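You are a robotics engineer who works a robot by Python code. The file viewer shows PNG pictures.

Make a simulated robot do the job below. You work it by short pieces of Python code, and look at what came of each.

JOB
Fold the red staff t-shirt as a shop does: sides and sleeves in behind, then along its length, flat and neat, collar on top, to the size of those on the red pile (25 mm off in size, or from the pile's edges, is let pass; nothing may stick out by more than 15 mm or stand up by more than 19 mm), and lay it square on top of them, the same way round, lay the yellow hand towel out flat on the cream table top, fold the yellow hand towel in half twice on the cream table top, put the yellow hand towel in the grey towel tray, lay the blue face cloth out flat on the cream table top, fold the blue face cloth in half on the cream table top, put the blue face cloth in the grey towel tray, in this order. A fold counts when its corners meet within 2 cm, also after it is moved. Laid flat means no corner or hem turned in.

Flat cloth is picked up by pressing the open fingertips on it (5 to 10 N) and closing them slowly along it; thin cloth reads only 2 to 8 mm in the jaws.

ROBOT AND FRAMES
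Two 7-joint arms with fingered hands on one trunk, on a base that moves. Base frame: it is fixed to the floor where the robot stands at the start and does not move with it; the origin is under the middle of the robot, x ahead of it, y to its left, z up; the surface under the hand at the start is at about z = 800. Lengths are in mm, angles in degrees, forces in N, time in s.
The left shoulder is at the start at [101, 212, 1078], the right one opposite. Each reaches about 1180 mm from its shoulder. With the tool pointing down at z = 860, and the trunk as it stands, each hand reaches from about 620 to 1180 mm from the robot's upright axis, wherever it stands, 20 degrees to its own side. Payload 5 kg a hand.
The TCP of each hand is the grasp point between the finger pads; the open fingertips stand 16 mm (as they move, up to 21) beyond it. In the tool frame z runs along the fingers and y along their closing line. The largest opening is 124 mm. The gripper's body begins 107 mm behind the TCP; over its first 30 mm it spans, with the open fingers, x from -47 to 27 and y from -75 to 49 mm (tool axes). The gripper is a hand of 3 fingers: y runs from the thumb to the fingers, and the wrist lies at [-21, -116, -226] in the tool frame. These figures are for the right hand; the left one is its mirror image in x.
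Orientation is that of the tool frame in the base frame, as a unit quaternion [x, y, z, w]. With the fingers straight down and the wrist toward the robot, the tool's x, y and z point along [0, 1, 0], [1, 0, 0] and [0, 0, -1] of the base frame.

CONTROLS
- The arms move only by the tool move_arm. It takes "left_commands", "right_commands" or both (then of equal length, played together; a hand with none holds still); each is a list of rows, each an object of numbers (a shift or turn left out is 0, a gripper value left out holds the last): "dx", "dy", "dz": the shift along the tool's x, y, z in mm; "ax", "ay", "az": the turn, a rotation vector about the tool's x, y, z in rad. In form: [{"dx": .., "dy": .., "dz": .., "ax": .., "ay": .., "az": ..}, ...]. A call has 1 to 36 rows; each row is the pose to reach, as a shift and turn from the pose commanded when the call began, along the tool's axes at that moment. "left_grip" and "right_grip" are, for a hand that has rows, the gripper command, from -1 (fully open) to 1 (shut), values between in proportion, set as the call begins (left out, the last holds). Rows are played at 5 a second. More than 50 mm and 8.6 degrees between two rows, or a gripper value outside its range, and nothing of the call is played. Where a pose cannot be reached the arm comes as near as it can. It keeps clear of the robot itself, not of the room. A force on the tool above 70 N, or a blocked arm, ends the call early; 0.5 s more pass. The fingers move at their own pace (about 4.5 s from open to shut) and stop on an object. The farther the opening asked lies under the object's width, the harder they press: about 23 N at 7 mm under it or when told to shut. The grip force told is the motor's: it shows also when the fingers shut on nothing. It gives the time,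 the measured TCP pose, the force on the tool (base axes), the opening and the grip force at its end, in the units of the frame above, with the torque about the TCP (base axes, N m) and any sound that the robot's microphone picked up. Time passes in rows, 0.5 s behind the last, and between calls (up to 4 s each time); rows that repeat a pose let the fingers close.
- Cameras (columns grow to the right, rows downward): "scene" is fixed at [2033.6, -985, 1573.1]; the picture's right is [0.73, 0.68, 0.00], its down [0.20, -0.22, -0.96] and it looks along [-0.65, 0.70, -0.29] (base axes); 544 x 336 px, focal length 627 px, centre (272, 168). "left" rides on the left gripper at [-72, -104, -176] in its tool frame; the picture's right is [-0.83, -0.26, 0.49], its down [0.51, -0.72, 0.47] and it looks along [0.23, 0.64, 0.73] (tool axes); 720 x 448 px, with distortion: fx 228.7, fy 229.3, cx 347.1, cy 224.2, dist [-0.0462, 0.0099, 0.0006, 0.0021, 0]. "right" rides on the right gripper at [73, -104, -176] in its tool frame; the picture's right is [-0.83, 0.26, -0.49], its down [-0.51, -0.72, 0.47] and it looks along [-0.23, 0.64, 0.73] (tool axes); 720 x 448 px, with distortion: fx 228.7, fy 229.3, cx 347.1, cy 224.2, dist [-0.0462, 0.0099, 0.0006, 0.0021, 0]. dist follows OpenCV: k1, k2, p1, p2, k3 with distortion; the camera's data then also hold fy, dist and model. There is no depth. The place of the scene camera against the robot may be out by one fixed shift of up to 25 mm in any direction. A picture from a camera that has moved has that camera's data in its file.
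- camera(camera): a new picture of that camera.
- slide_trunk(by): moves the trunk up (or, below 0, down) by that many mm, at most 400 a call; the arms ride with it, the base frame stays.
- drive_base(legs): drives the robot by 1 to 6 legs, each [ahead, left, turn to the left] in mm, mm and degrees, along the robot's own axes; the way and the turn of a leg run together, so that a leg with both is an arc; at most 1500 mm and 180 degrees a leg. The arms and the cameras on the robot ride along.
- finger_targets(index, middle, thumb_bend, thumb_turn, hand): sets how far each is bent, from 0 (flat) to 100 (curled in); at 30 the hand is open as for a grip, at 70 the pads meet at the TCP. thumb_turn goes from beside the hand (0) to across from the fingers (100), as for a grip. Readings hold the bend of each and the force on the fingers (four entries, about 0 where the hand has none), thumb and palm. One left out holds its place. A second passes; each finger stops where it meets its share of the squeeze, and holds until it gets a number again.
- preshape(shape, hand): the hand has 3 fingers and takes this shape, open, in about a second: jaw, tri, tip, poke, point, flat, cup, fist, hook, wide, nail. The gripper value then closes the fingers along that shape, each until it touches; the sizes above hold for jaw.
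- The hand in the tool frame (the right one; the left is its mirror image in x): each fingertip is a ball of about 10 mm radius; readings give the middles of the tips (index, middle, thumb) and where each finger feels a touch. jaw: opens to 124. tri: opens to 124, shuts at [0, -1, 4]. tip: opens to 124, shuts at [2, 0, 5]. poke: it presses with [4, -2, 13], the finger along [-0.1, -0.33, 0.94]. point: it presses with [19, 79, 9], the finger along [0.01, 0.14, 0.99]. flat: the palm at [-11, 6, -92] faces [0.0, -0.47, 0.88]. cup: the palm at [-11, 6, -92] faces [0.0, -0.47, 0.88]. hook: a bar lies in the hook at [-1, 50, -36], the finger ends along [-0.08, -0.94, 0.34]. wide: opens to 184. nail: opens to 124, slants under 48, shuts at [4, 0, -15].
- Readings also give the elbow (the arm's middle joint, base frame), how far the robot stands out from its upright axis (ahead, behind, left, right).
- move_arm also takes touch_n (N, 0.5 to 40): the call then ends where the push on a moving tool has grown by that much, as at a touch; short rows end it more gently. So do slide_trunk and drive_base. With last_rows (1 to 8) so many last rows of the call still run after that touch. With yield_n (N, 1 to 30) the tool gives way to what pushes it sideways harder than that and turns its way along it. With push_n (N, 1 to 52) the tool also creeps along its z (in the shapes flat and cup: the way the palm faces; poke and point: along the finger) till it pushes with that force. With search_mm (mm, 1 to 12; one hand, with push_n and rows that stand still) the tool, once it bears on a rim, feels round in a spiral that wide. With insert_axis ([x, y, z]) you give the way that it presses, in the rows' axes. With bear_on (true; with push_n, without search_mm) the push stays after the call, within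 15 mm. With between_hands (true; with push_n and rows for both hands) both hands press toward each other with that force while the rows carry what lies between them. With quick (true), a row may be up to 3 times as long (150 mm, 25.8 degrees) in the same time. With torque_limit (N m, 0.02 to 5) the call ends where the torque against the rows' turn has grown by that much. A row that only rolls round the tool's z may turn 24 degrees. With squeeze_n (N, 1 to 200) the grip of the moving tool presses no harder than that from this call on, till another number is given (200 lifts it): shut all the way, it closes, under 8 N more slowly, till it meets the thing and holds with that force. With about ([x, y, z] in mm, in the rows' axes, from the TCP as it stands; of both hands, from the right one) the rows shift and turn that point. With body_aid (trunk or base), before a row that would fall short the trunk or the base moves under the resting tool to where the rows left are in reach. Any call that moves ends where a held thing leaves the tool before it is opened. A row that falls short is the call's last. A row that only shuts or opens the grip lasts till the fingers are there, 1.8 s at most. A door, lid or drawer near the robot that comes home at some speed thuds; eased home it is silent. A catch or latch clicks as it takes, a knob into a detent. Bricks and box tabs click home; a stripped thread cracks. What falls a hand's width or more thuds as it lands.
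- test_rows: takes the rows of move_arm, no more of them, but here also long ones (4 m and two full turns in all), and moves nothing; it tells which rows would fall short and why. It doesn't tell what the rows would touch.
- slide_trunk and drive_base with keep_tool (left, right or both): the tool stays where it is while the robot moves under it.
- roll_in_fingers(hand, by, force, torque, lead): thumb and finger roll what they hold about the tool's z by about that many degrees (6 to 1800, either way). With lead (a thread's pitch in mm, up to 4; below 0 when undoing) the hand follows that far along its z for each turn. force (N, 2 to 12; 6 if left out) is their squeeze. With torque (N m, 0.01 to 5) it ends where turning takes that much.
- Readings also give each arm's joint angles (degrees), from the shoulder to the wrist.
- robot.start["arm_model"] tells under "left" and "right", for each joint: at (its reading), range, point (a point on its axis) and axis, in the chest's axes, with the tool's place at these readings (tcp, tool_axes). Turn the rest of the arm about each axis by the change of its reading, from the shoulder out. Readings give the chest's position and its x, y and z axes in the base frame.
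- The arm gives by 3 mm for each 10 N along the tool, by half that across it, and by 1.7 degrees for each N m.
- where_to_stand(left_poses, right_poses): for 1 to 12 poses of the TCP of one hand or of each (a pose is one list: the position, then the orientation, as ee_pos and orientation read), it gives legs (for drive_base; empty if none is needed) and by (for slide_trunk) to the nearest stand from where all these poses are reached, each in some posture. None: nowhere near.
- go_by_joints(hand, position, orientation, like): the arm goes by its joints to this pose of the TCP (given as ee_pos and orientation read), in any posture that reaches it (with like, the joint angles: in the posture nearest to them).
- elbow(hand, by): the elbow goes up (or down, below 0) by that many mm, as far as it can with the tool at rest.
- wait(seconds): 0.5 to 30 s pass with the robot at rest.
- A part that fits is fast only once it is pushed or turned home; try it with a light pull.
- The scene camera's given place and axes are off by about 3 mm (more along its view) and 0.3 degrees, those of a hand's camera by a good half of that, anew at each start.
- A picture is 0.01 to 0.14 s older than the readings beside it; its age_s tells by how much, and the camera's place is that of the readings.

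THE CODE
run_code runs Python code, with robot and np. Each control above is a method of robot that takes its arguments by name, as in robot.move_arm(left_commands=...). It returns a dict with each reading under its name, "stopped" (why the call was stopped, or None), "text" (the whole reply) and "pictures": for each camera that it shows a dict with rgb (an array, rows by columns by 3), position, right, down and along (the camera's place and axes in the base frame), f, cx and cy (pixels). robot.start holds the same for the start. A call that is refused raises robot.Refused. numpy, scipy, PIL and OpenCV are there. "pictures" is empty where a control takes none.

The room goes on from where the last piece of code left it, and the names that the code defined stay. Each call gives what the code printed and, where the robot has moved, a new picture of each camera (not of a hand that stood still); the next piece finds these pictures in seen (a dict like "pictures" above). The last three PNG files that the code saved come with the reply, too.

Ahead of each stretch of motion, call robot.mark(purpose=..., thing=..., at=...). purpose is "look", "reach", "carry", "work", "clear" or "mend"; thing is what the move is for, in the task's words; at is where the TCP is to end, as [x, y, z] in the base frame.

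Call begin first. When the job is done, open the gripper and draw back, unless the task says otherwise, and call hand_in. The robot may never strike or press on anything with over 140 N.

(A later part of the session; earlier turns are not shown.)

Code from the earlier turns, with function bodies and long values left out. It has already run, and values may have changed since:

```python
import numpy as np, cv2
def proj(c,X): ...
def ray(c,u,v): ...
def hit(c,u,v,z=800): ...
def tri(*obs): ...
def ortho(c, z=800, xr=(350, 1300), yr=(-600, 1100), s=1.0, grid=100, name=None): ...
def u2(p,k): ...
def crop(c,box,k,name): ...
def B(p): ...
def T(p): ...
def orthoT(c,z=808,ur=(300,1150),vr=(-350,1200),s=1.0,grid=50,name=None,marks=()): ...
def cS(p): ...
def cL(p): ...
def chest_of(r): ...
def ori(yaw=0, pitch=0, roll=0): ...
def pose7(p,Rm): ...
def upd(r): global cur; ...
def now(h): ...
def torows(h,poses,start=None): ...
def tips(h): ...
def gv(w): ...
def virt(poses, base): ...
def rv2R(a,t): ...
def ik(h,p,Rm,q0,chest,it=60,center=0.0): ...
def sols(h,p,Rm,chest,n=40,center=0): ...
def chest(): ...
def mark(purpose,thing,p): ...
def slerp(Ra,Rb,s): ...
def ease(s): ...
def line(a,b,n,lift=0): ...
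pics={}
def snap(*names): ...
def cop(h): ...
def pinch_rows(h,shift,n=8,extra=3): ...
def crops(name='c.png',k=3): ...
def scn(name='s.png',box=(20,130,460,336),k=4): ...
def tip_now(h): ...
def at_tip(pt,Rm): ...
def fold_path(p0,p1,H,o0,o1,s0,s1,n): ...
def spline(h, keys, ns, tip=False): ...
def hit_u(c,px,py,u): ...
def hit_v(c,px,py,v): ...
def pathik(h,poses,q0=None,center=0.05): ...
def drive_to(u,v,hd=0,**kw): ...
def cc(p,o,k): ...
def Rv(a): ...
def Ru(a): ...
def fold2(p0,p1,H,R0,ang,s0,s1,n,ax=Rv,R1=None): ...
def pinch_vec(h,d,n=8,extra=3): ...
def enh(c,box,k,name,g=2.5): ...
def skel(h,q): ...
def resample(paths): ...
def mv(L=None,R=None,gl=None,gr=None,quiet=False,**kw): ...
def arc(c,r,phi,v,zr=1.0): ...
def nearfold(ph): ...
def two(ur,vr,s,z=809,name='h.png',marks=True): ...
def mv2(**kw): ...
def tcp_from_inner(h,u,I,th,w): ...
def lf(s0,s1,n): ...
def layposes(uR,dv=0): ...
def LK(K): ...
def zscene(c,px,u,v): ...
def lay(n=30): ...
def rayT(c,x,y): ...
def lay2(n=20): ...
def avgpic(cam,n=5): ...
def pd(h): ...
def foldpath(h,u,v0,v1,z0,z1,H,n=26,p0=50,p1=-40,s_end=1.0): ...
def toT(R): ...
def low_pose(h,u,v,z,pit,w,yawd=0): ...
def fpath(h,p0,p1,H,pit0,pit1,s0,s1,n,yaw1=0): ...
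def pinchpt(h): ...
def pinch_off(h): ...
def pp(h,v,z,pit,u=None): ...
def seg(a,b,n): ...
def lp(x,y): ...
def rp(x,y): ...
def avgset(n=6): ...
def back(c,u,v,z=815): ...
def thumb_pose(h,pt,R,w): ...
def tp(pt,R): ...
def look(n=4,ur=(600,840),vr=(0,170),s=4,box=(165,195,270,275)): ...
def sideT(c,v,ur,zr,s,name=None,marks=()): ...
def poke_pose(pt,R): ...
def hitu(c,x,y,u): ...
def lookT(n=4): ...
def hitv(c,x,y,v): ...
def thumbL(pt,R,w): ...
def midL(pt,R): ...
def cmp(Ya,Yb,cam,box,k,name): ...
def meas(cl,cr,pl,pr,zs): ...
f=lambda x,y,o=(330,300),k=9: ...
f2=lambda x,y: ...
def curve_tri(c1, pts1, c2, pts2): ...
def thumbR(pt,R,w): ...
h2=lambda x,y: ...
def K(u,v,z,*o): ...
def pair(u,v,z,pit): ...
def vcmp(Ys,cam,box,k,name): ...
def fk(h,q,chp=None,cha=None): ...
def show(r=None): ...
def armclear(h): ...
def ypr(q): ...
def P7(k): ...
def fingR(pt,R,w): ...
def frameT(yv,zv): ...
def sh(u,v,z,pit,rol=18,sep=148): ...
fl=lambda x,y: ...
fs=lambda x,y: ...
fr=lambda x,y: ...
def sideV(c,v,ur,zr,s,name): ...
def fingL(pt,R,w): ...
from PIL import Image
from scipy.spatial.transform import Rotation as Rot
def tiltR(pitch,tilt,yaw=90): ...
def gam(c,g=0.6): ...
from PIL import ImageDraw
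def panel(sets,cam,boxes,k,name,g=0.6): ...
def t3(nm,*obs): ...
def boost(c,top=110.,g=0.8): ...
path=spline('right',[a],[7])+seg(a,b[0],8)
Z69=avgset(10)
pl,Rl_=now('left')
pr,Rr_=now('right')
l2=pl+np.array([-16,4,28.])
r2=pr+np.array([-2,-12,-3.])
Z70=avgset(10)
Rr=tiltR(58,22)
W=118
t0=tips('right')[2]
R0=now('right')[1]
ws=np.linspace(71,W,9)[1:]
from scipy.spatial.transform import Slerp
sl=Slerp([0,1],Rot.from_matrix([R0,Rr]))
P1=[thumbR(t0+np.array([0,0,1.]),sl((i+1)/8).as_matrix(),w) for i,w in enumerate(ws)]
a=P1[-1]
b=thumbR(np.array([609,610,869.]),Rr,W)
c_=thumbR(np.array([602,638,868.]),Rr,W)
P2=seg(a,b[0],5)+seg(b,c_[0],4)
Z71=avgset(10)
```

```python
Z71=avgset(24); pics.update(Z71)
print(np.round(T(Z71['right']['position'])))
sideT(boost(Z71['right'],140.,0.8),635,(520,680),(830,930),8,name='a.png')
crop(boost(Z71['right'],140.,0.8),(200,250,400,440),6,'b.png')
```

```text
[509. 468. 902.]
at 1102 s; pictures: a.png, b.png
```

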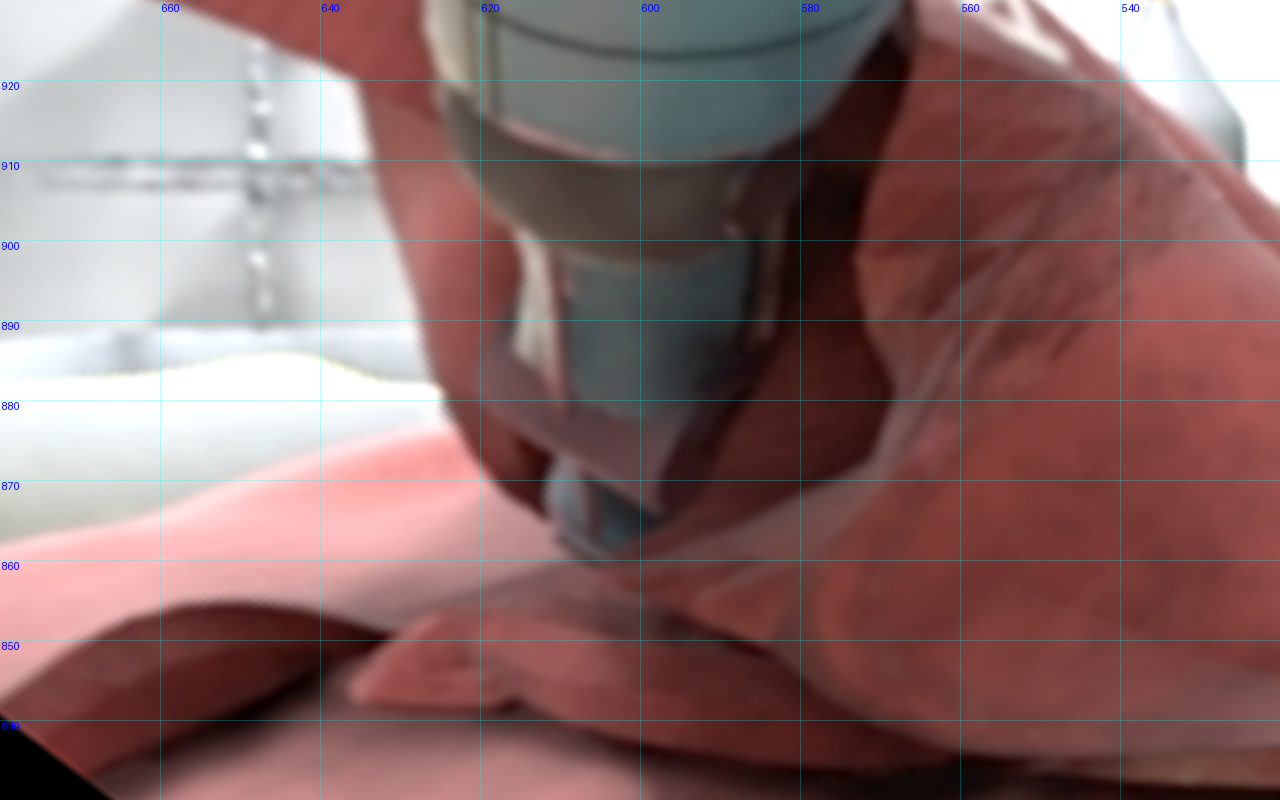

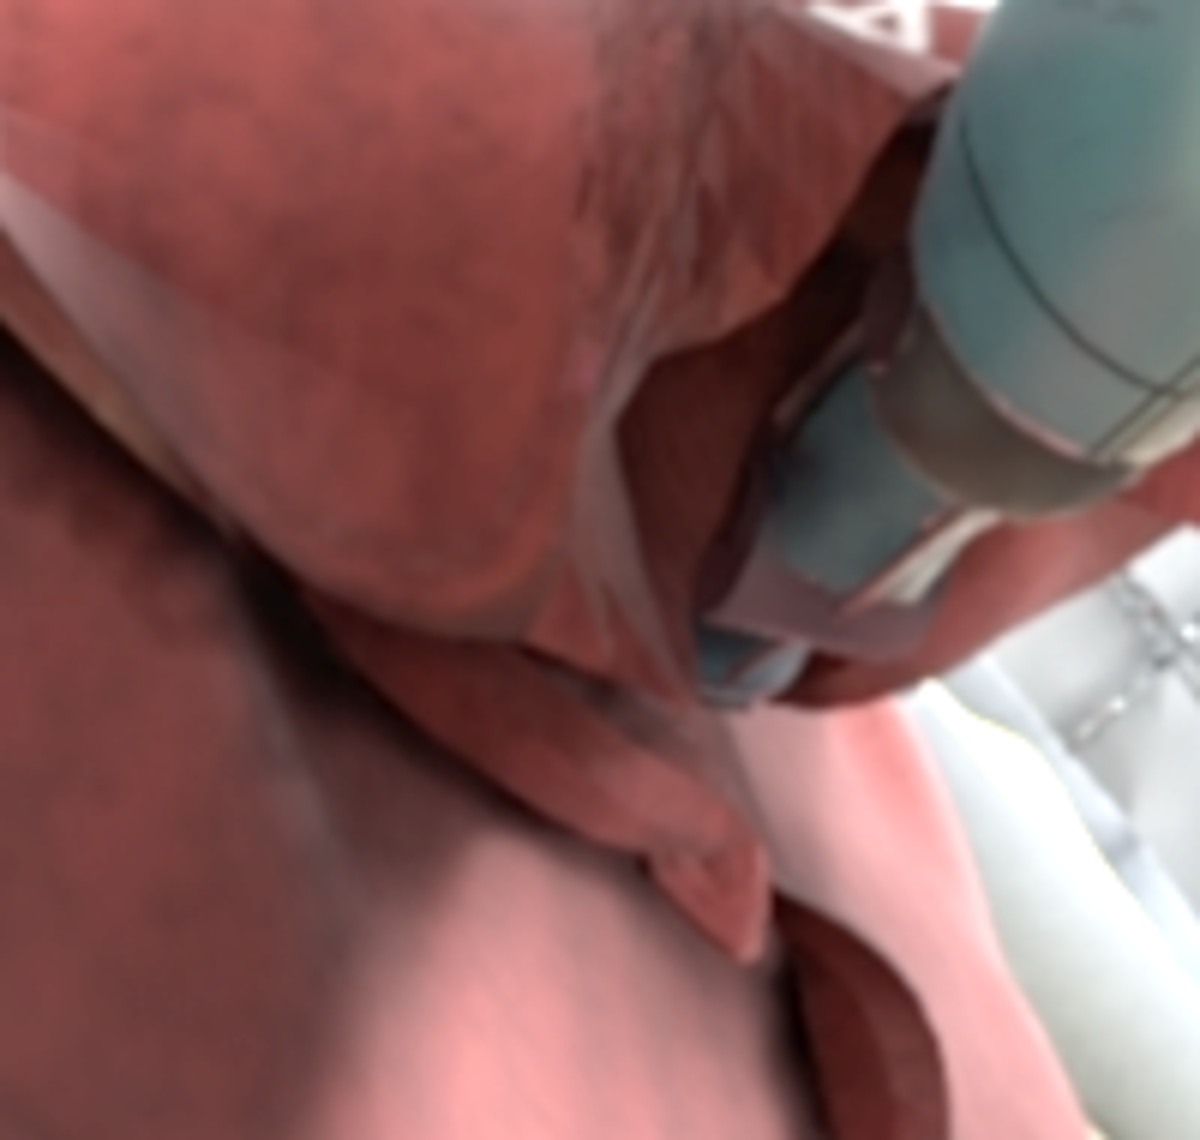

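```python
pr,Rr_=now('right')
r1=pr+np.array([-11,-17,-2.]); r2=r1+np.array([0,0,-16.])
mark('mend','red staff t-shirt',r2)
mv2(R=seg((pr,Rr_),r1,4))
r=mv(R=seg((r1,Rr_),r2,12),touch_n=0.8)
print(np.round(tips('right')).tolist(), armclear('right'))
Z72=avgset(16); pics.update(Z72)
sideT(boost(Z72['right'],140.,0.8),620,(520,680),(830,930),8,name='a.png')
crop(gam(Z72['scene']),(245,135,335,200),13,'c.png')
```

```text
t 1103.1 stopped: None
  left [652.1 635.6 990. ] F [-0.3, 1.1, -1.5] w 0.0 g 14.1 q [87, 36, -76, 86, 88, -103, 50] elb [ 445.  962. 1212.]
  right [567.9 654.3 922.1] F [0.6, -0.2, 0.3] w 114.8 g 0.1 q [43, 28, -53, 98, 132, -42, -113] elb [274.  80. 958.]
t 1105.2 stopped: stopped in row 8 (right hand): the force on the tool changed by as much as was asked; the commanded pose now lies on the row's line, as far along as the tool got
  left [652.1 635.8 989.8] F [-0.3, 1.0, -1.3] w 0.0 g 13.9 q [87, 36, -76, 86, 88, -103, 50] elb [ 445.  962. 1212.]
  right [568.7 655.8 914.3] F [0.7, -0.2, 1.3] w 115.9 g 0.0 q [42, 28, -52, 97, 132, -43, -114] elb [273.  83. 955.]
!! stopped in row 8 (right hand): the force on the tool changed by as much as was asked; the commanded pose now lies on the row's line, as far along as the tool got []
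[[539.0, 696.0, 962.0], [563.0, 696.0, 971.0], [592.0, 622.0, 859.0]] [([272.0, 84.0], 895), ([380.0, 195.0], 879), ([441.0, 259.0], 876), ([493.0, 314.0], 881), ([579.0, 403.0], 888)]
at 1105 s; pictures: scene, right, a.png, c.png
```

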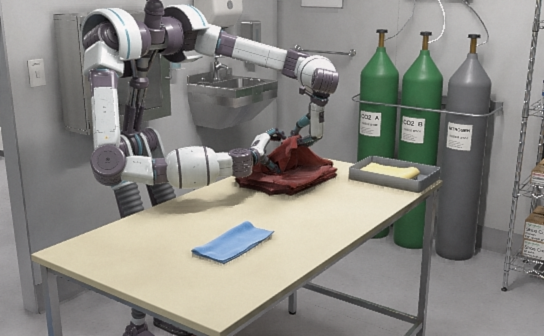

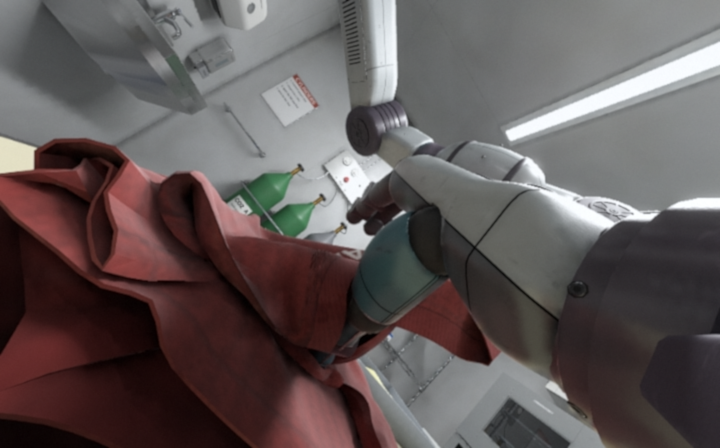

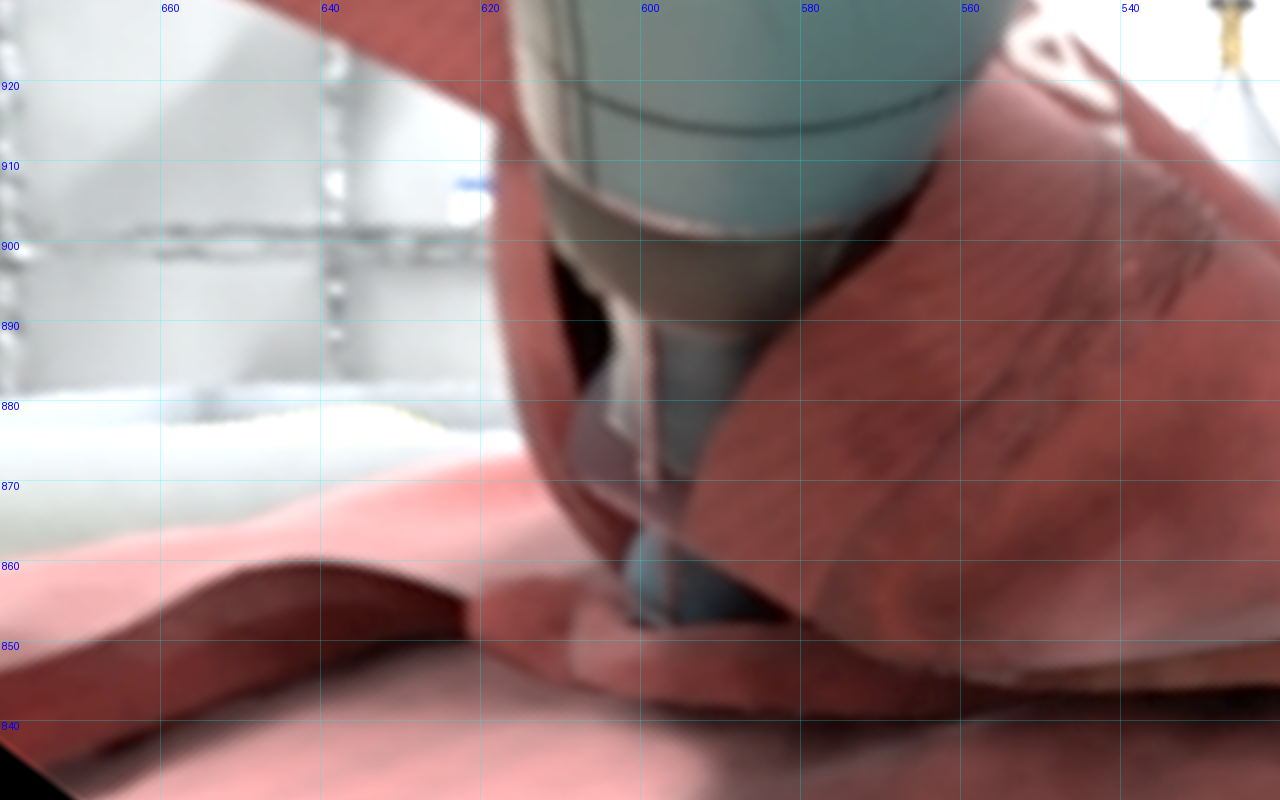

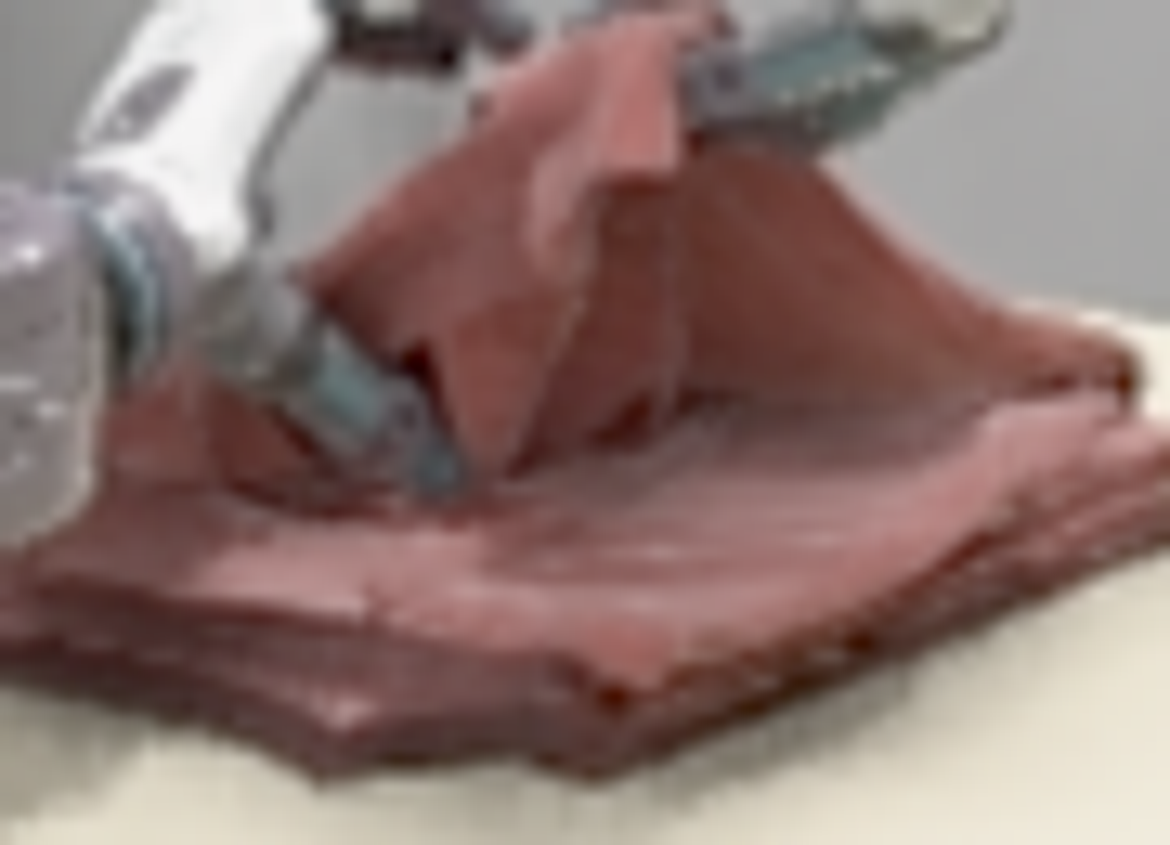

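```python
ims=[]
for nm in ('S3','S4','S5','S6','S7','S8'):
    s=globals()[nm]
    I=orthoT(s['scene'],z=812,ur=(350,1100),vr=(-320,600),s=0.5,grid=100,name='t.png'); I=Image.open('t.png').copy(); ImageDraw.Draw(I).text((5,20),nm,fill=(0,0,0)); ims.append(I)
w,h=ims[0].size; O=Image.new('RGB',(w*3,h*2))
for i,I in enumerate(ims): O.paste(I,((i%3)*w,(i//3)*h))
O.save('a.png')
```

```text
at 1105 s; pictures: t.png, a.png
```

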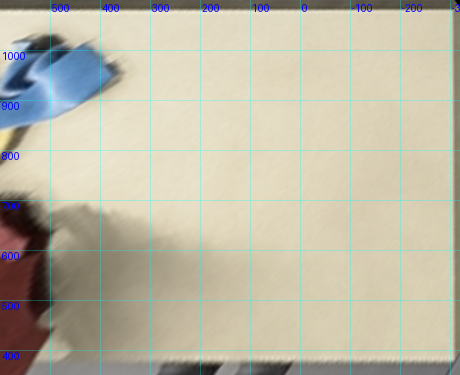

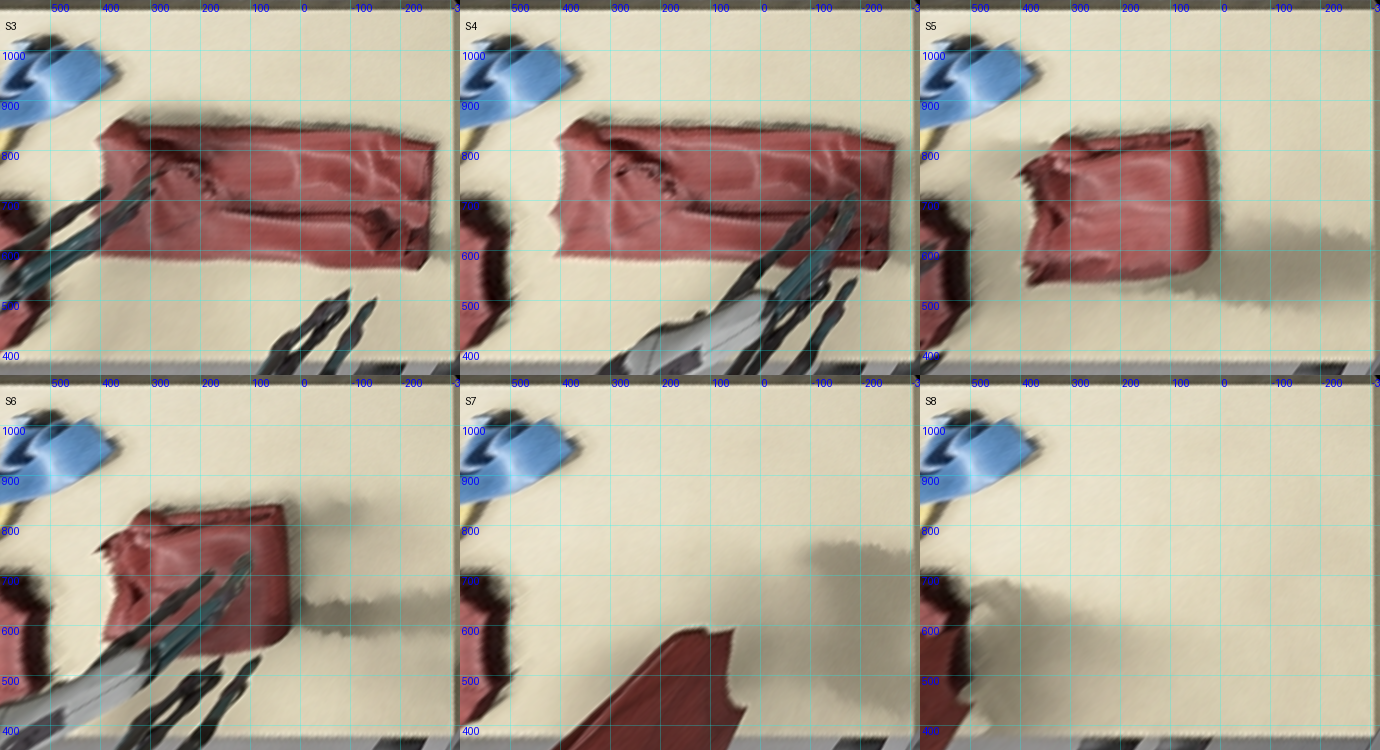

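```python
pr,Rr_=now('right')
r2=pr+np.array([28,2,0.])
mark('mend','red staff t-shirt',r2)
r=mv(R=seg((pr,Rr_),r2,9),touch_n=3)
print(np.round(tips('right')).tolist(), armclear('right'))
Z73=avgset(16); pics.update(Z73)
sideT(gam(Z72['right'],0.5),605,(400,690),(820,900),4.5,name='a1.png')
sideT(gam(Z73['right'],0.5),605,(400,690),(820,900),4.5,name='a2.png')
A,B_=Image.open('a1.png'),Image.open('a2.png'); O=Image.new('RGB',(A.width,A.height*2)); O.paste(A,(0,0)); O.paste(B_,(0,A.height)); O.save('a.png')
crop(gam(Z73['scene']),(235,135,335,200),13,'c.png')
crop(Z73['left'],(300,130,540,380),4,'b.png')
```

```text
t 1107.3 stopped: None
  left [652.2 635.7 990. ] F [-0.3, 1.3, -1.2] w 0.0 g 14.3 q [87, 36, -76, 86, 88, -103, 50] elb [ 445.  962. 1212.]
  right [595.6 657.8 914.9] F [0.1, -0.3, 0.5] w 115.1 g 0.0 q [44, 26, -51, 93, 132, -45, -114] elb [287.  99. 956.]
[[566.0, 698.0, 963.0], [590.0, 698.0, 972.0], [617.0, 625.0, 860.0]] [([287.0, 99.0], 896), ([399.0, 206.0], 879), ([463.0, 267.0], 877), ([517.0, 319.0], 882), ([607.0, 405.0], 888)]
at 1108 s; pictures: scene, right, a.png, c.png, b.png
```

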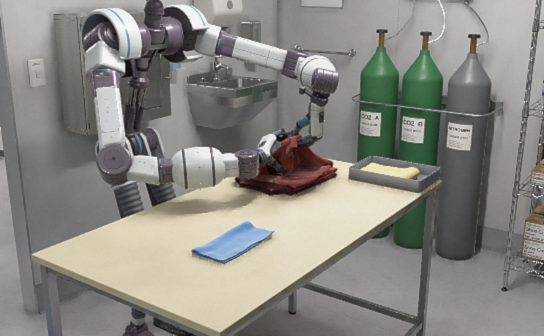

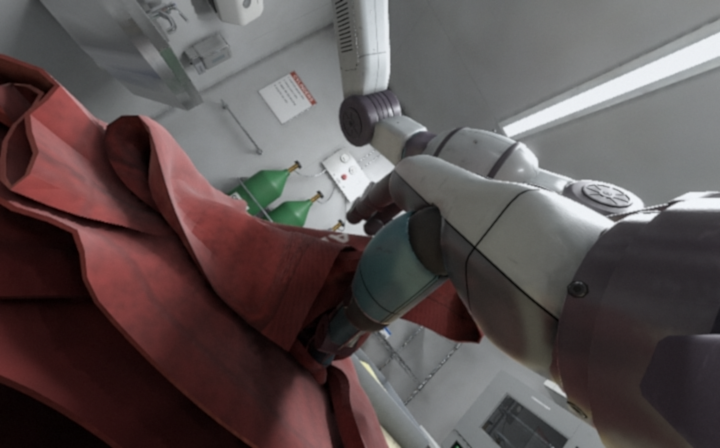

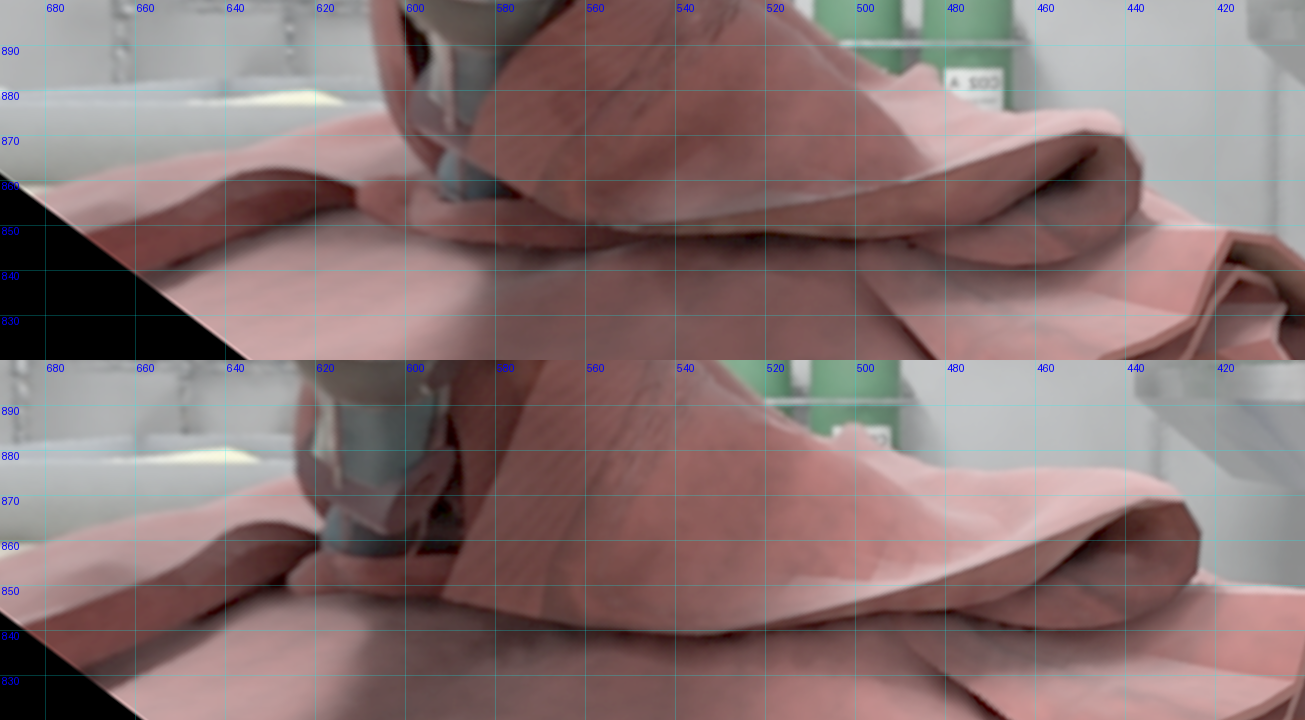

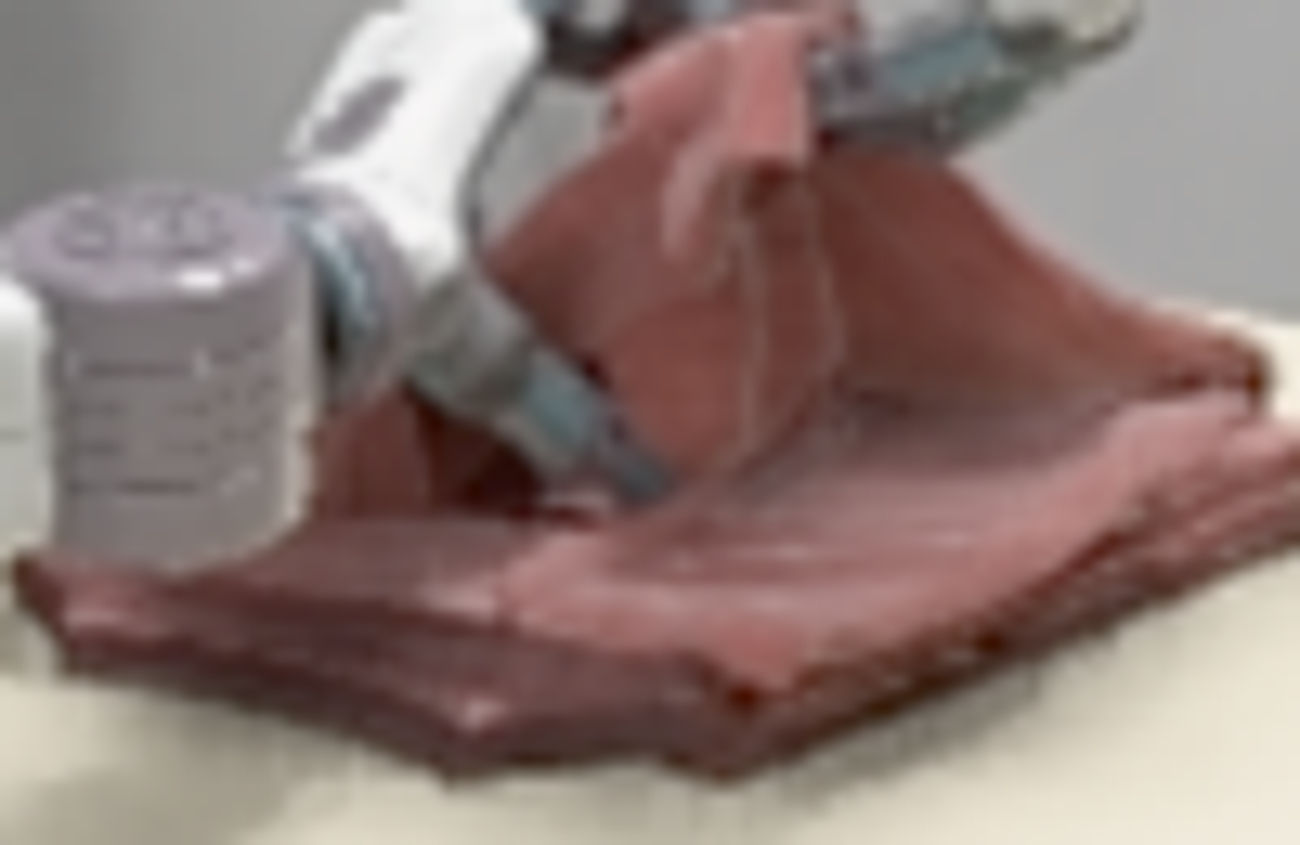

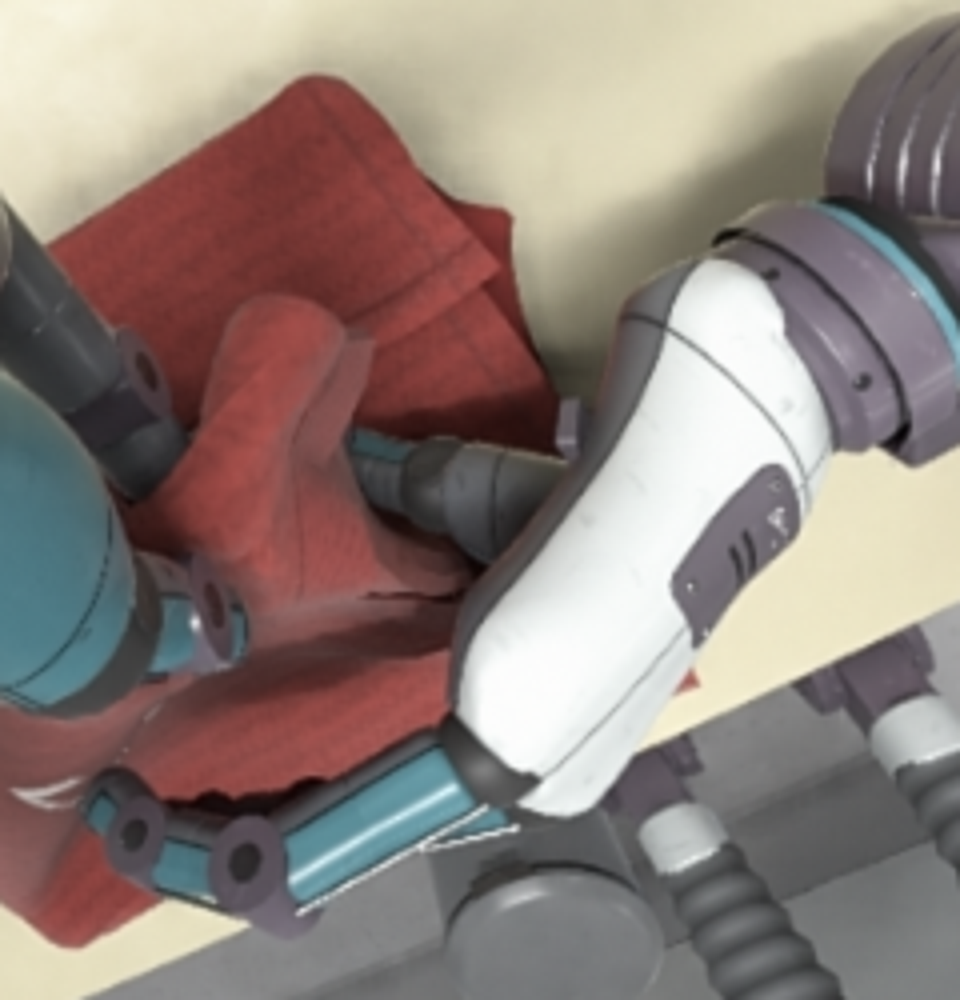

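```python
W=116; Rr=tiltR(57,16)
k1=thumbR(np.array([608,618,878.]),tiltR(58,20),W); k2=thumbR(np.array([586,626,888.]),Rr,W); k3=thumbR(np.array([583,668,884.]),Rr,W); k4=thumbR(np.array([583,670,866.]),Rr,W)
path=spline('right',[k1,k2,k3,k4],[3,4,6,4])
print(robot.test_rows(right_commands=torows('right',path))['text'][:30], np.round(k4[0]+toT(Rr)@np.array([-21,-116,-226.])), np.round(k4[0]+toT(Rr)@np.array([73,-104,-176.])))
mark('mend','red staff t-shirt',k4[0])
r=mv(R=path,touch_n=4)
print(np.round(tips('right')).tolist(), armclear('right'))
Z74=avgset(16); pics.update(Z74)
sideT(gam(Z74['right'],0.45),650,(430,700),(820,950),5,name='a.png')
crop(gam(Z74['scene']),(235,135,335,200),13,'c.png')
crop(Z74['left'],(260,130,540,400),4,'b.png')
```

```text
every row is in reach
right fi [580. 451. 954.] [494. 500. 912.]
t 1113.1 stopped: None
  left [652.3 635.6 990.2] F [-0.4, 1.6, -1.0] w 0.0 g 13.9 q [87, 36, -76, 87, 88, -103, 50] elb [ 446.  962. 1211.]
  right [567.1 703.1 923.8] F [0.7, -0.6, 0.9] w 117.2 g 0.1 q [46, 25, -56, 96, 129, -38, -106] elb [298. 110. 957.]
[[543.0, 744.0, 974.0], [567.0, 744.0, 980.0], [584.0, 668.0, 866.0]] [([298.0, 111.0], 897), ([398.0, 230.0], 884), ([454.0, 298.0], 884), ([502.0, 356.0], 891), ([582.0, 451.0], 901)]
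at 1114 s; pictures: scene, right, a.png, c.png, b.png
```

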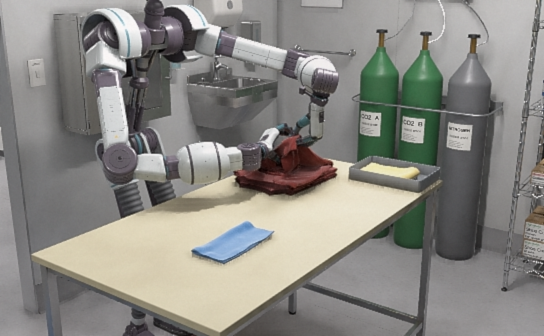

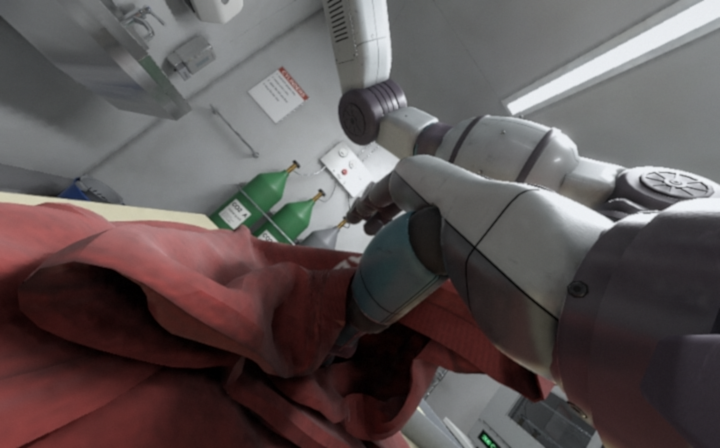

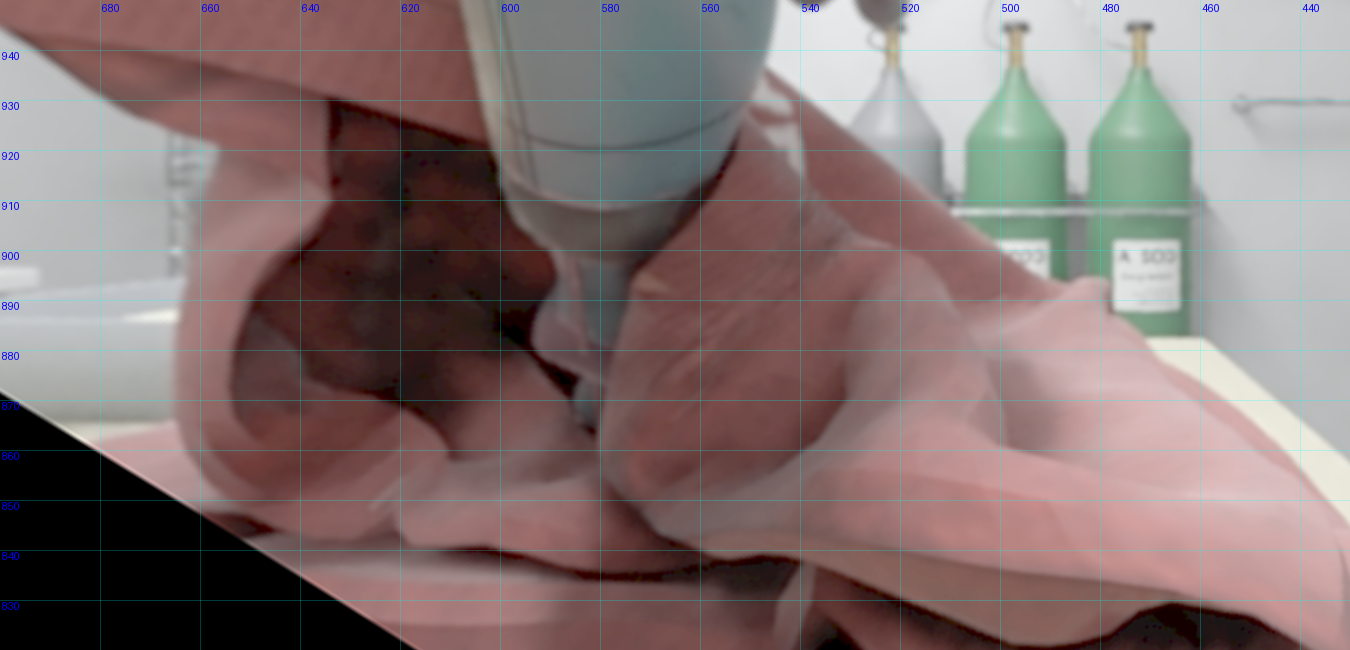

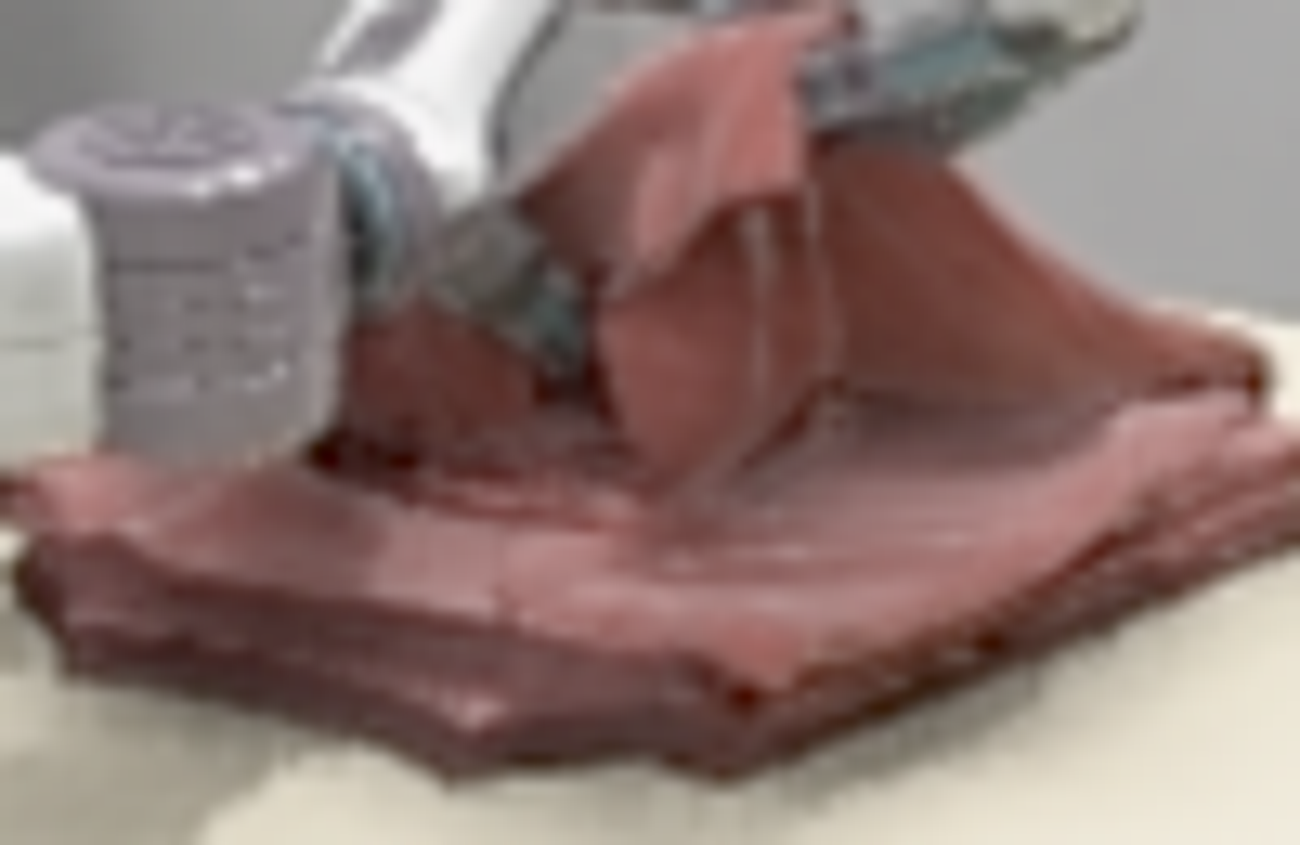

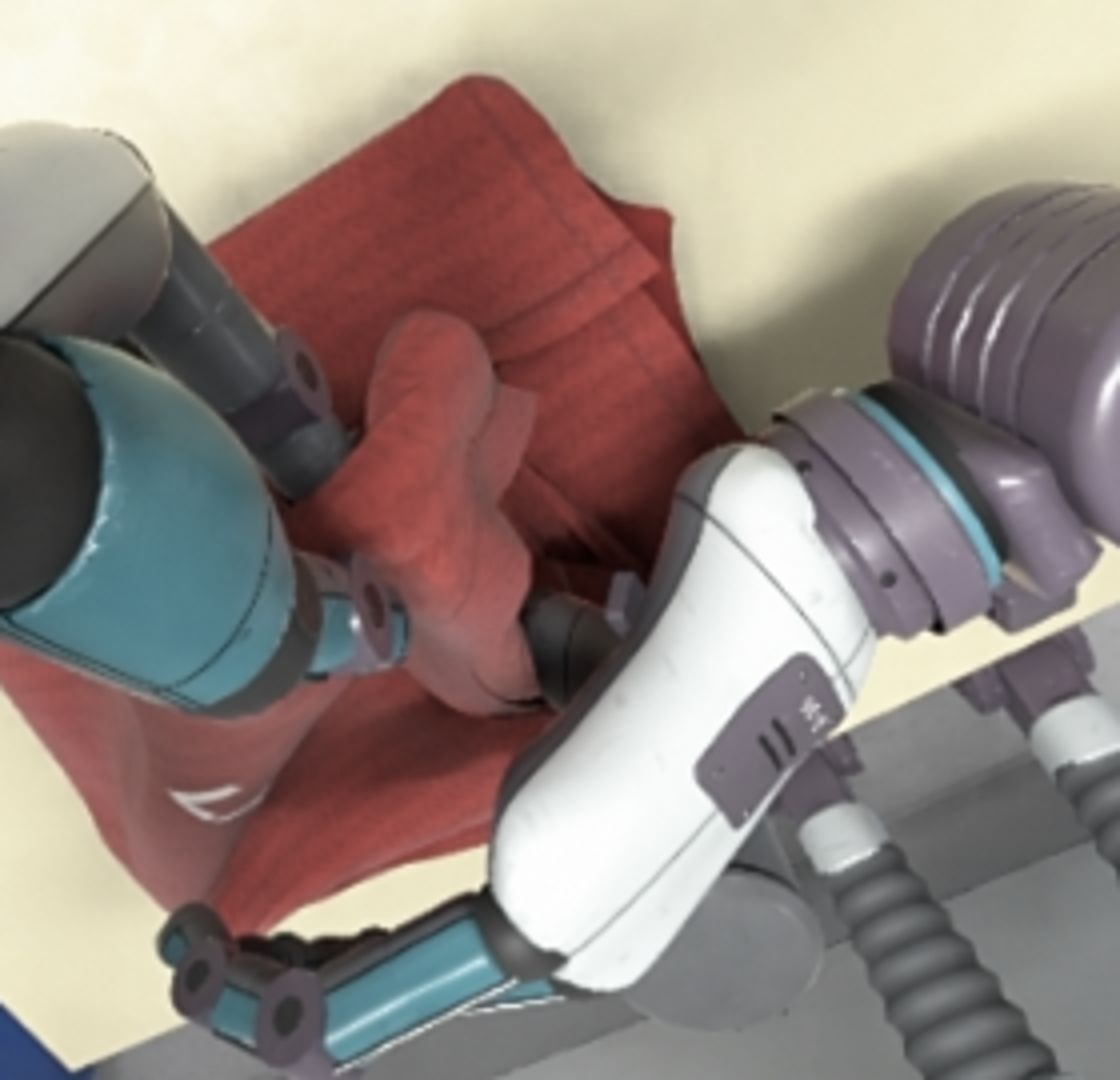

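```python
pr,Rr_=now('right'); pl,Rl_=now('left')
r1=pr+np.array([-2,0,-2.]); r2=pr+np.array([-55,10,-3.])
l2=pl+np.array([-22,0,-26.])
R_=seg((pr,Rr_),r1,2)+seg((r1,Rr_),r2,14); L=seg((pl,Rl_),l2,16)
print(robot.test_rows(left_commands=torows('left',L),right_commands=torows('right',R_))['text'][:30])
mark('mend','red staff t-shirt',r2)
r=mv(L=L,R=R_,touch_n=3.5)
print(np.round(tips('right')).tolist(), armclear('right'))
Z75=avgset(12); pics.update(Z75)
sideT(gam(Z75['right'],0.45),650,(400,680),(820,950),5,name='a.png')
crop(gam(Z75['scene']),(225,135,335,200),12,'c.png')
crop(Z75['left'],(260,130,540,400),4,'b.png')
```

```text
every row is in reach
left fin
t 1117.8 stopped: None
  left [630.1 635.2 963.8] F [-0.8, 1.2, -1.2] w 0.0 g 14.2 q [84, 38, -76, 90, 86, -101, 51] elb [ 433.  972. 1198.]
  right [511.8 713.6 920.5] F [1.1, -0.7, 0.8] w 115.3 g 0.1 q [43, 26, -59, 103, 127, -33, -105] elb [274.  97. 950.]
[[487.0, 754.0, 970.0], [511.0, 755.0, 977.0], [529.0, 678.0, 863.0]] [([275.0, 96.0], 890), ([363.0, 224.0], 879), ([413.0, 297.0], 879), ([456.0, 359.0], 886), ([527.0, 461.0], 897)]
at 1120 s; pictures: scene, right, left, a.png, c.png, b.png
```

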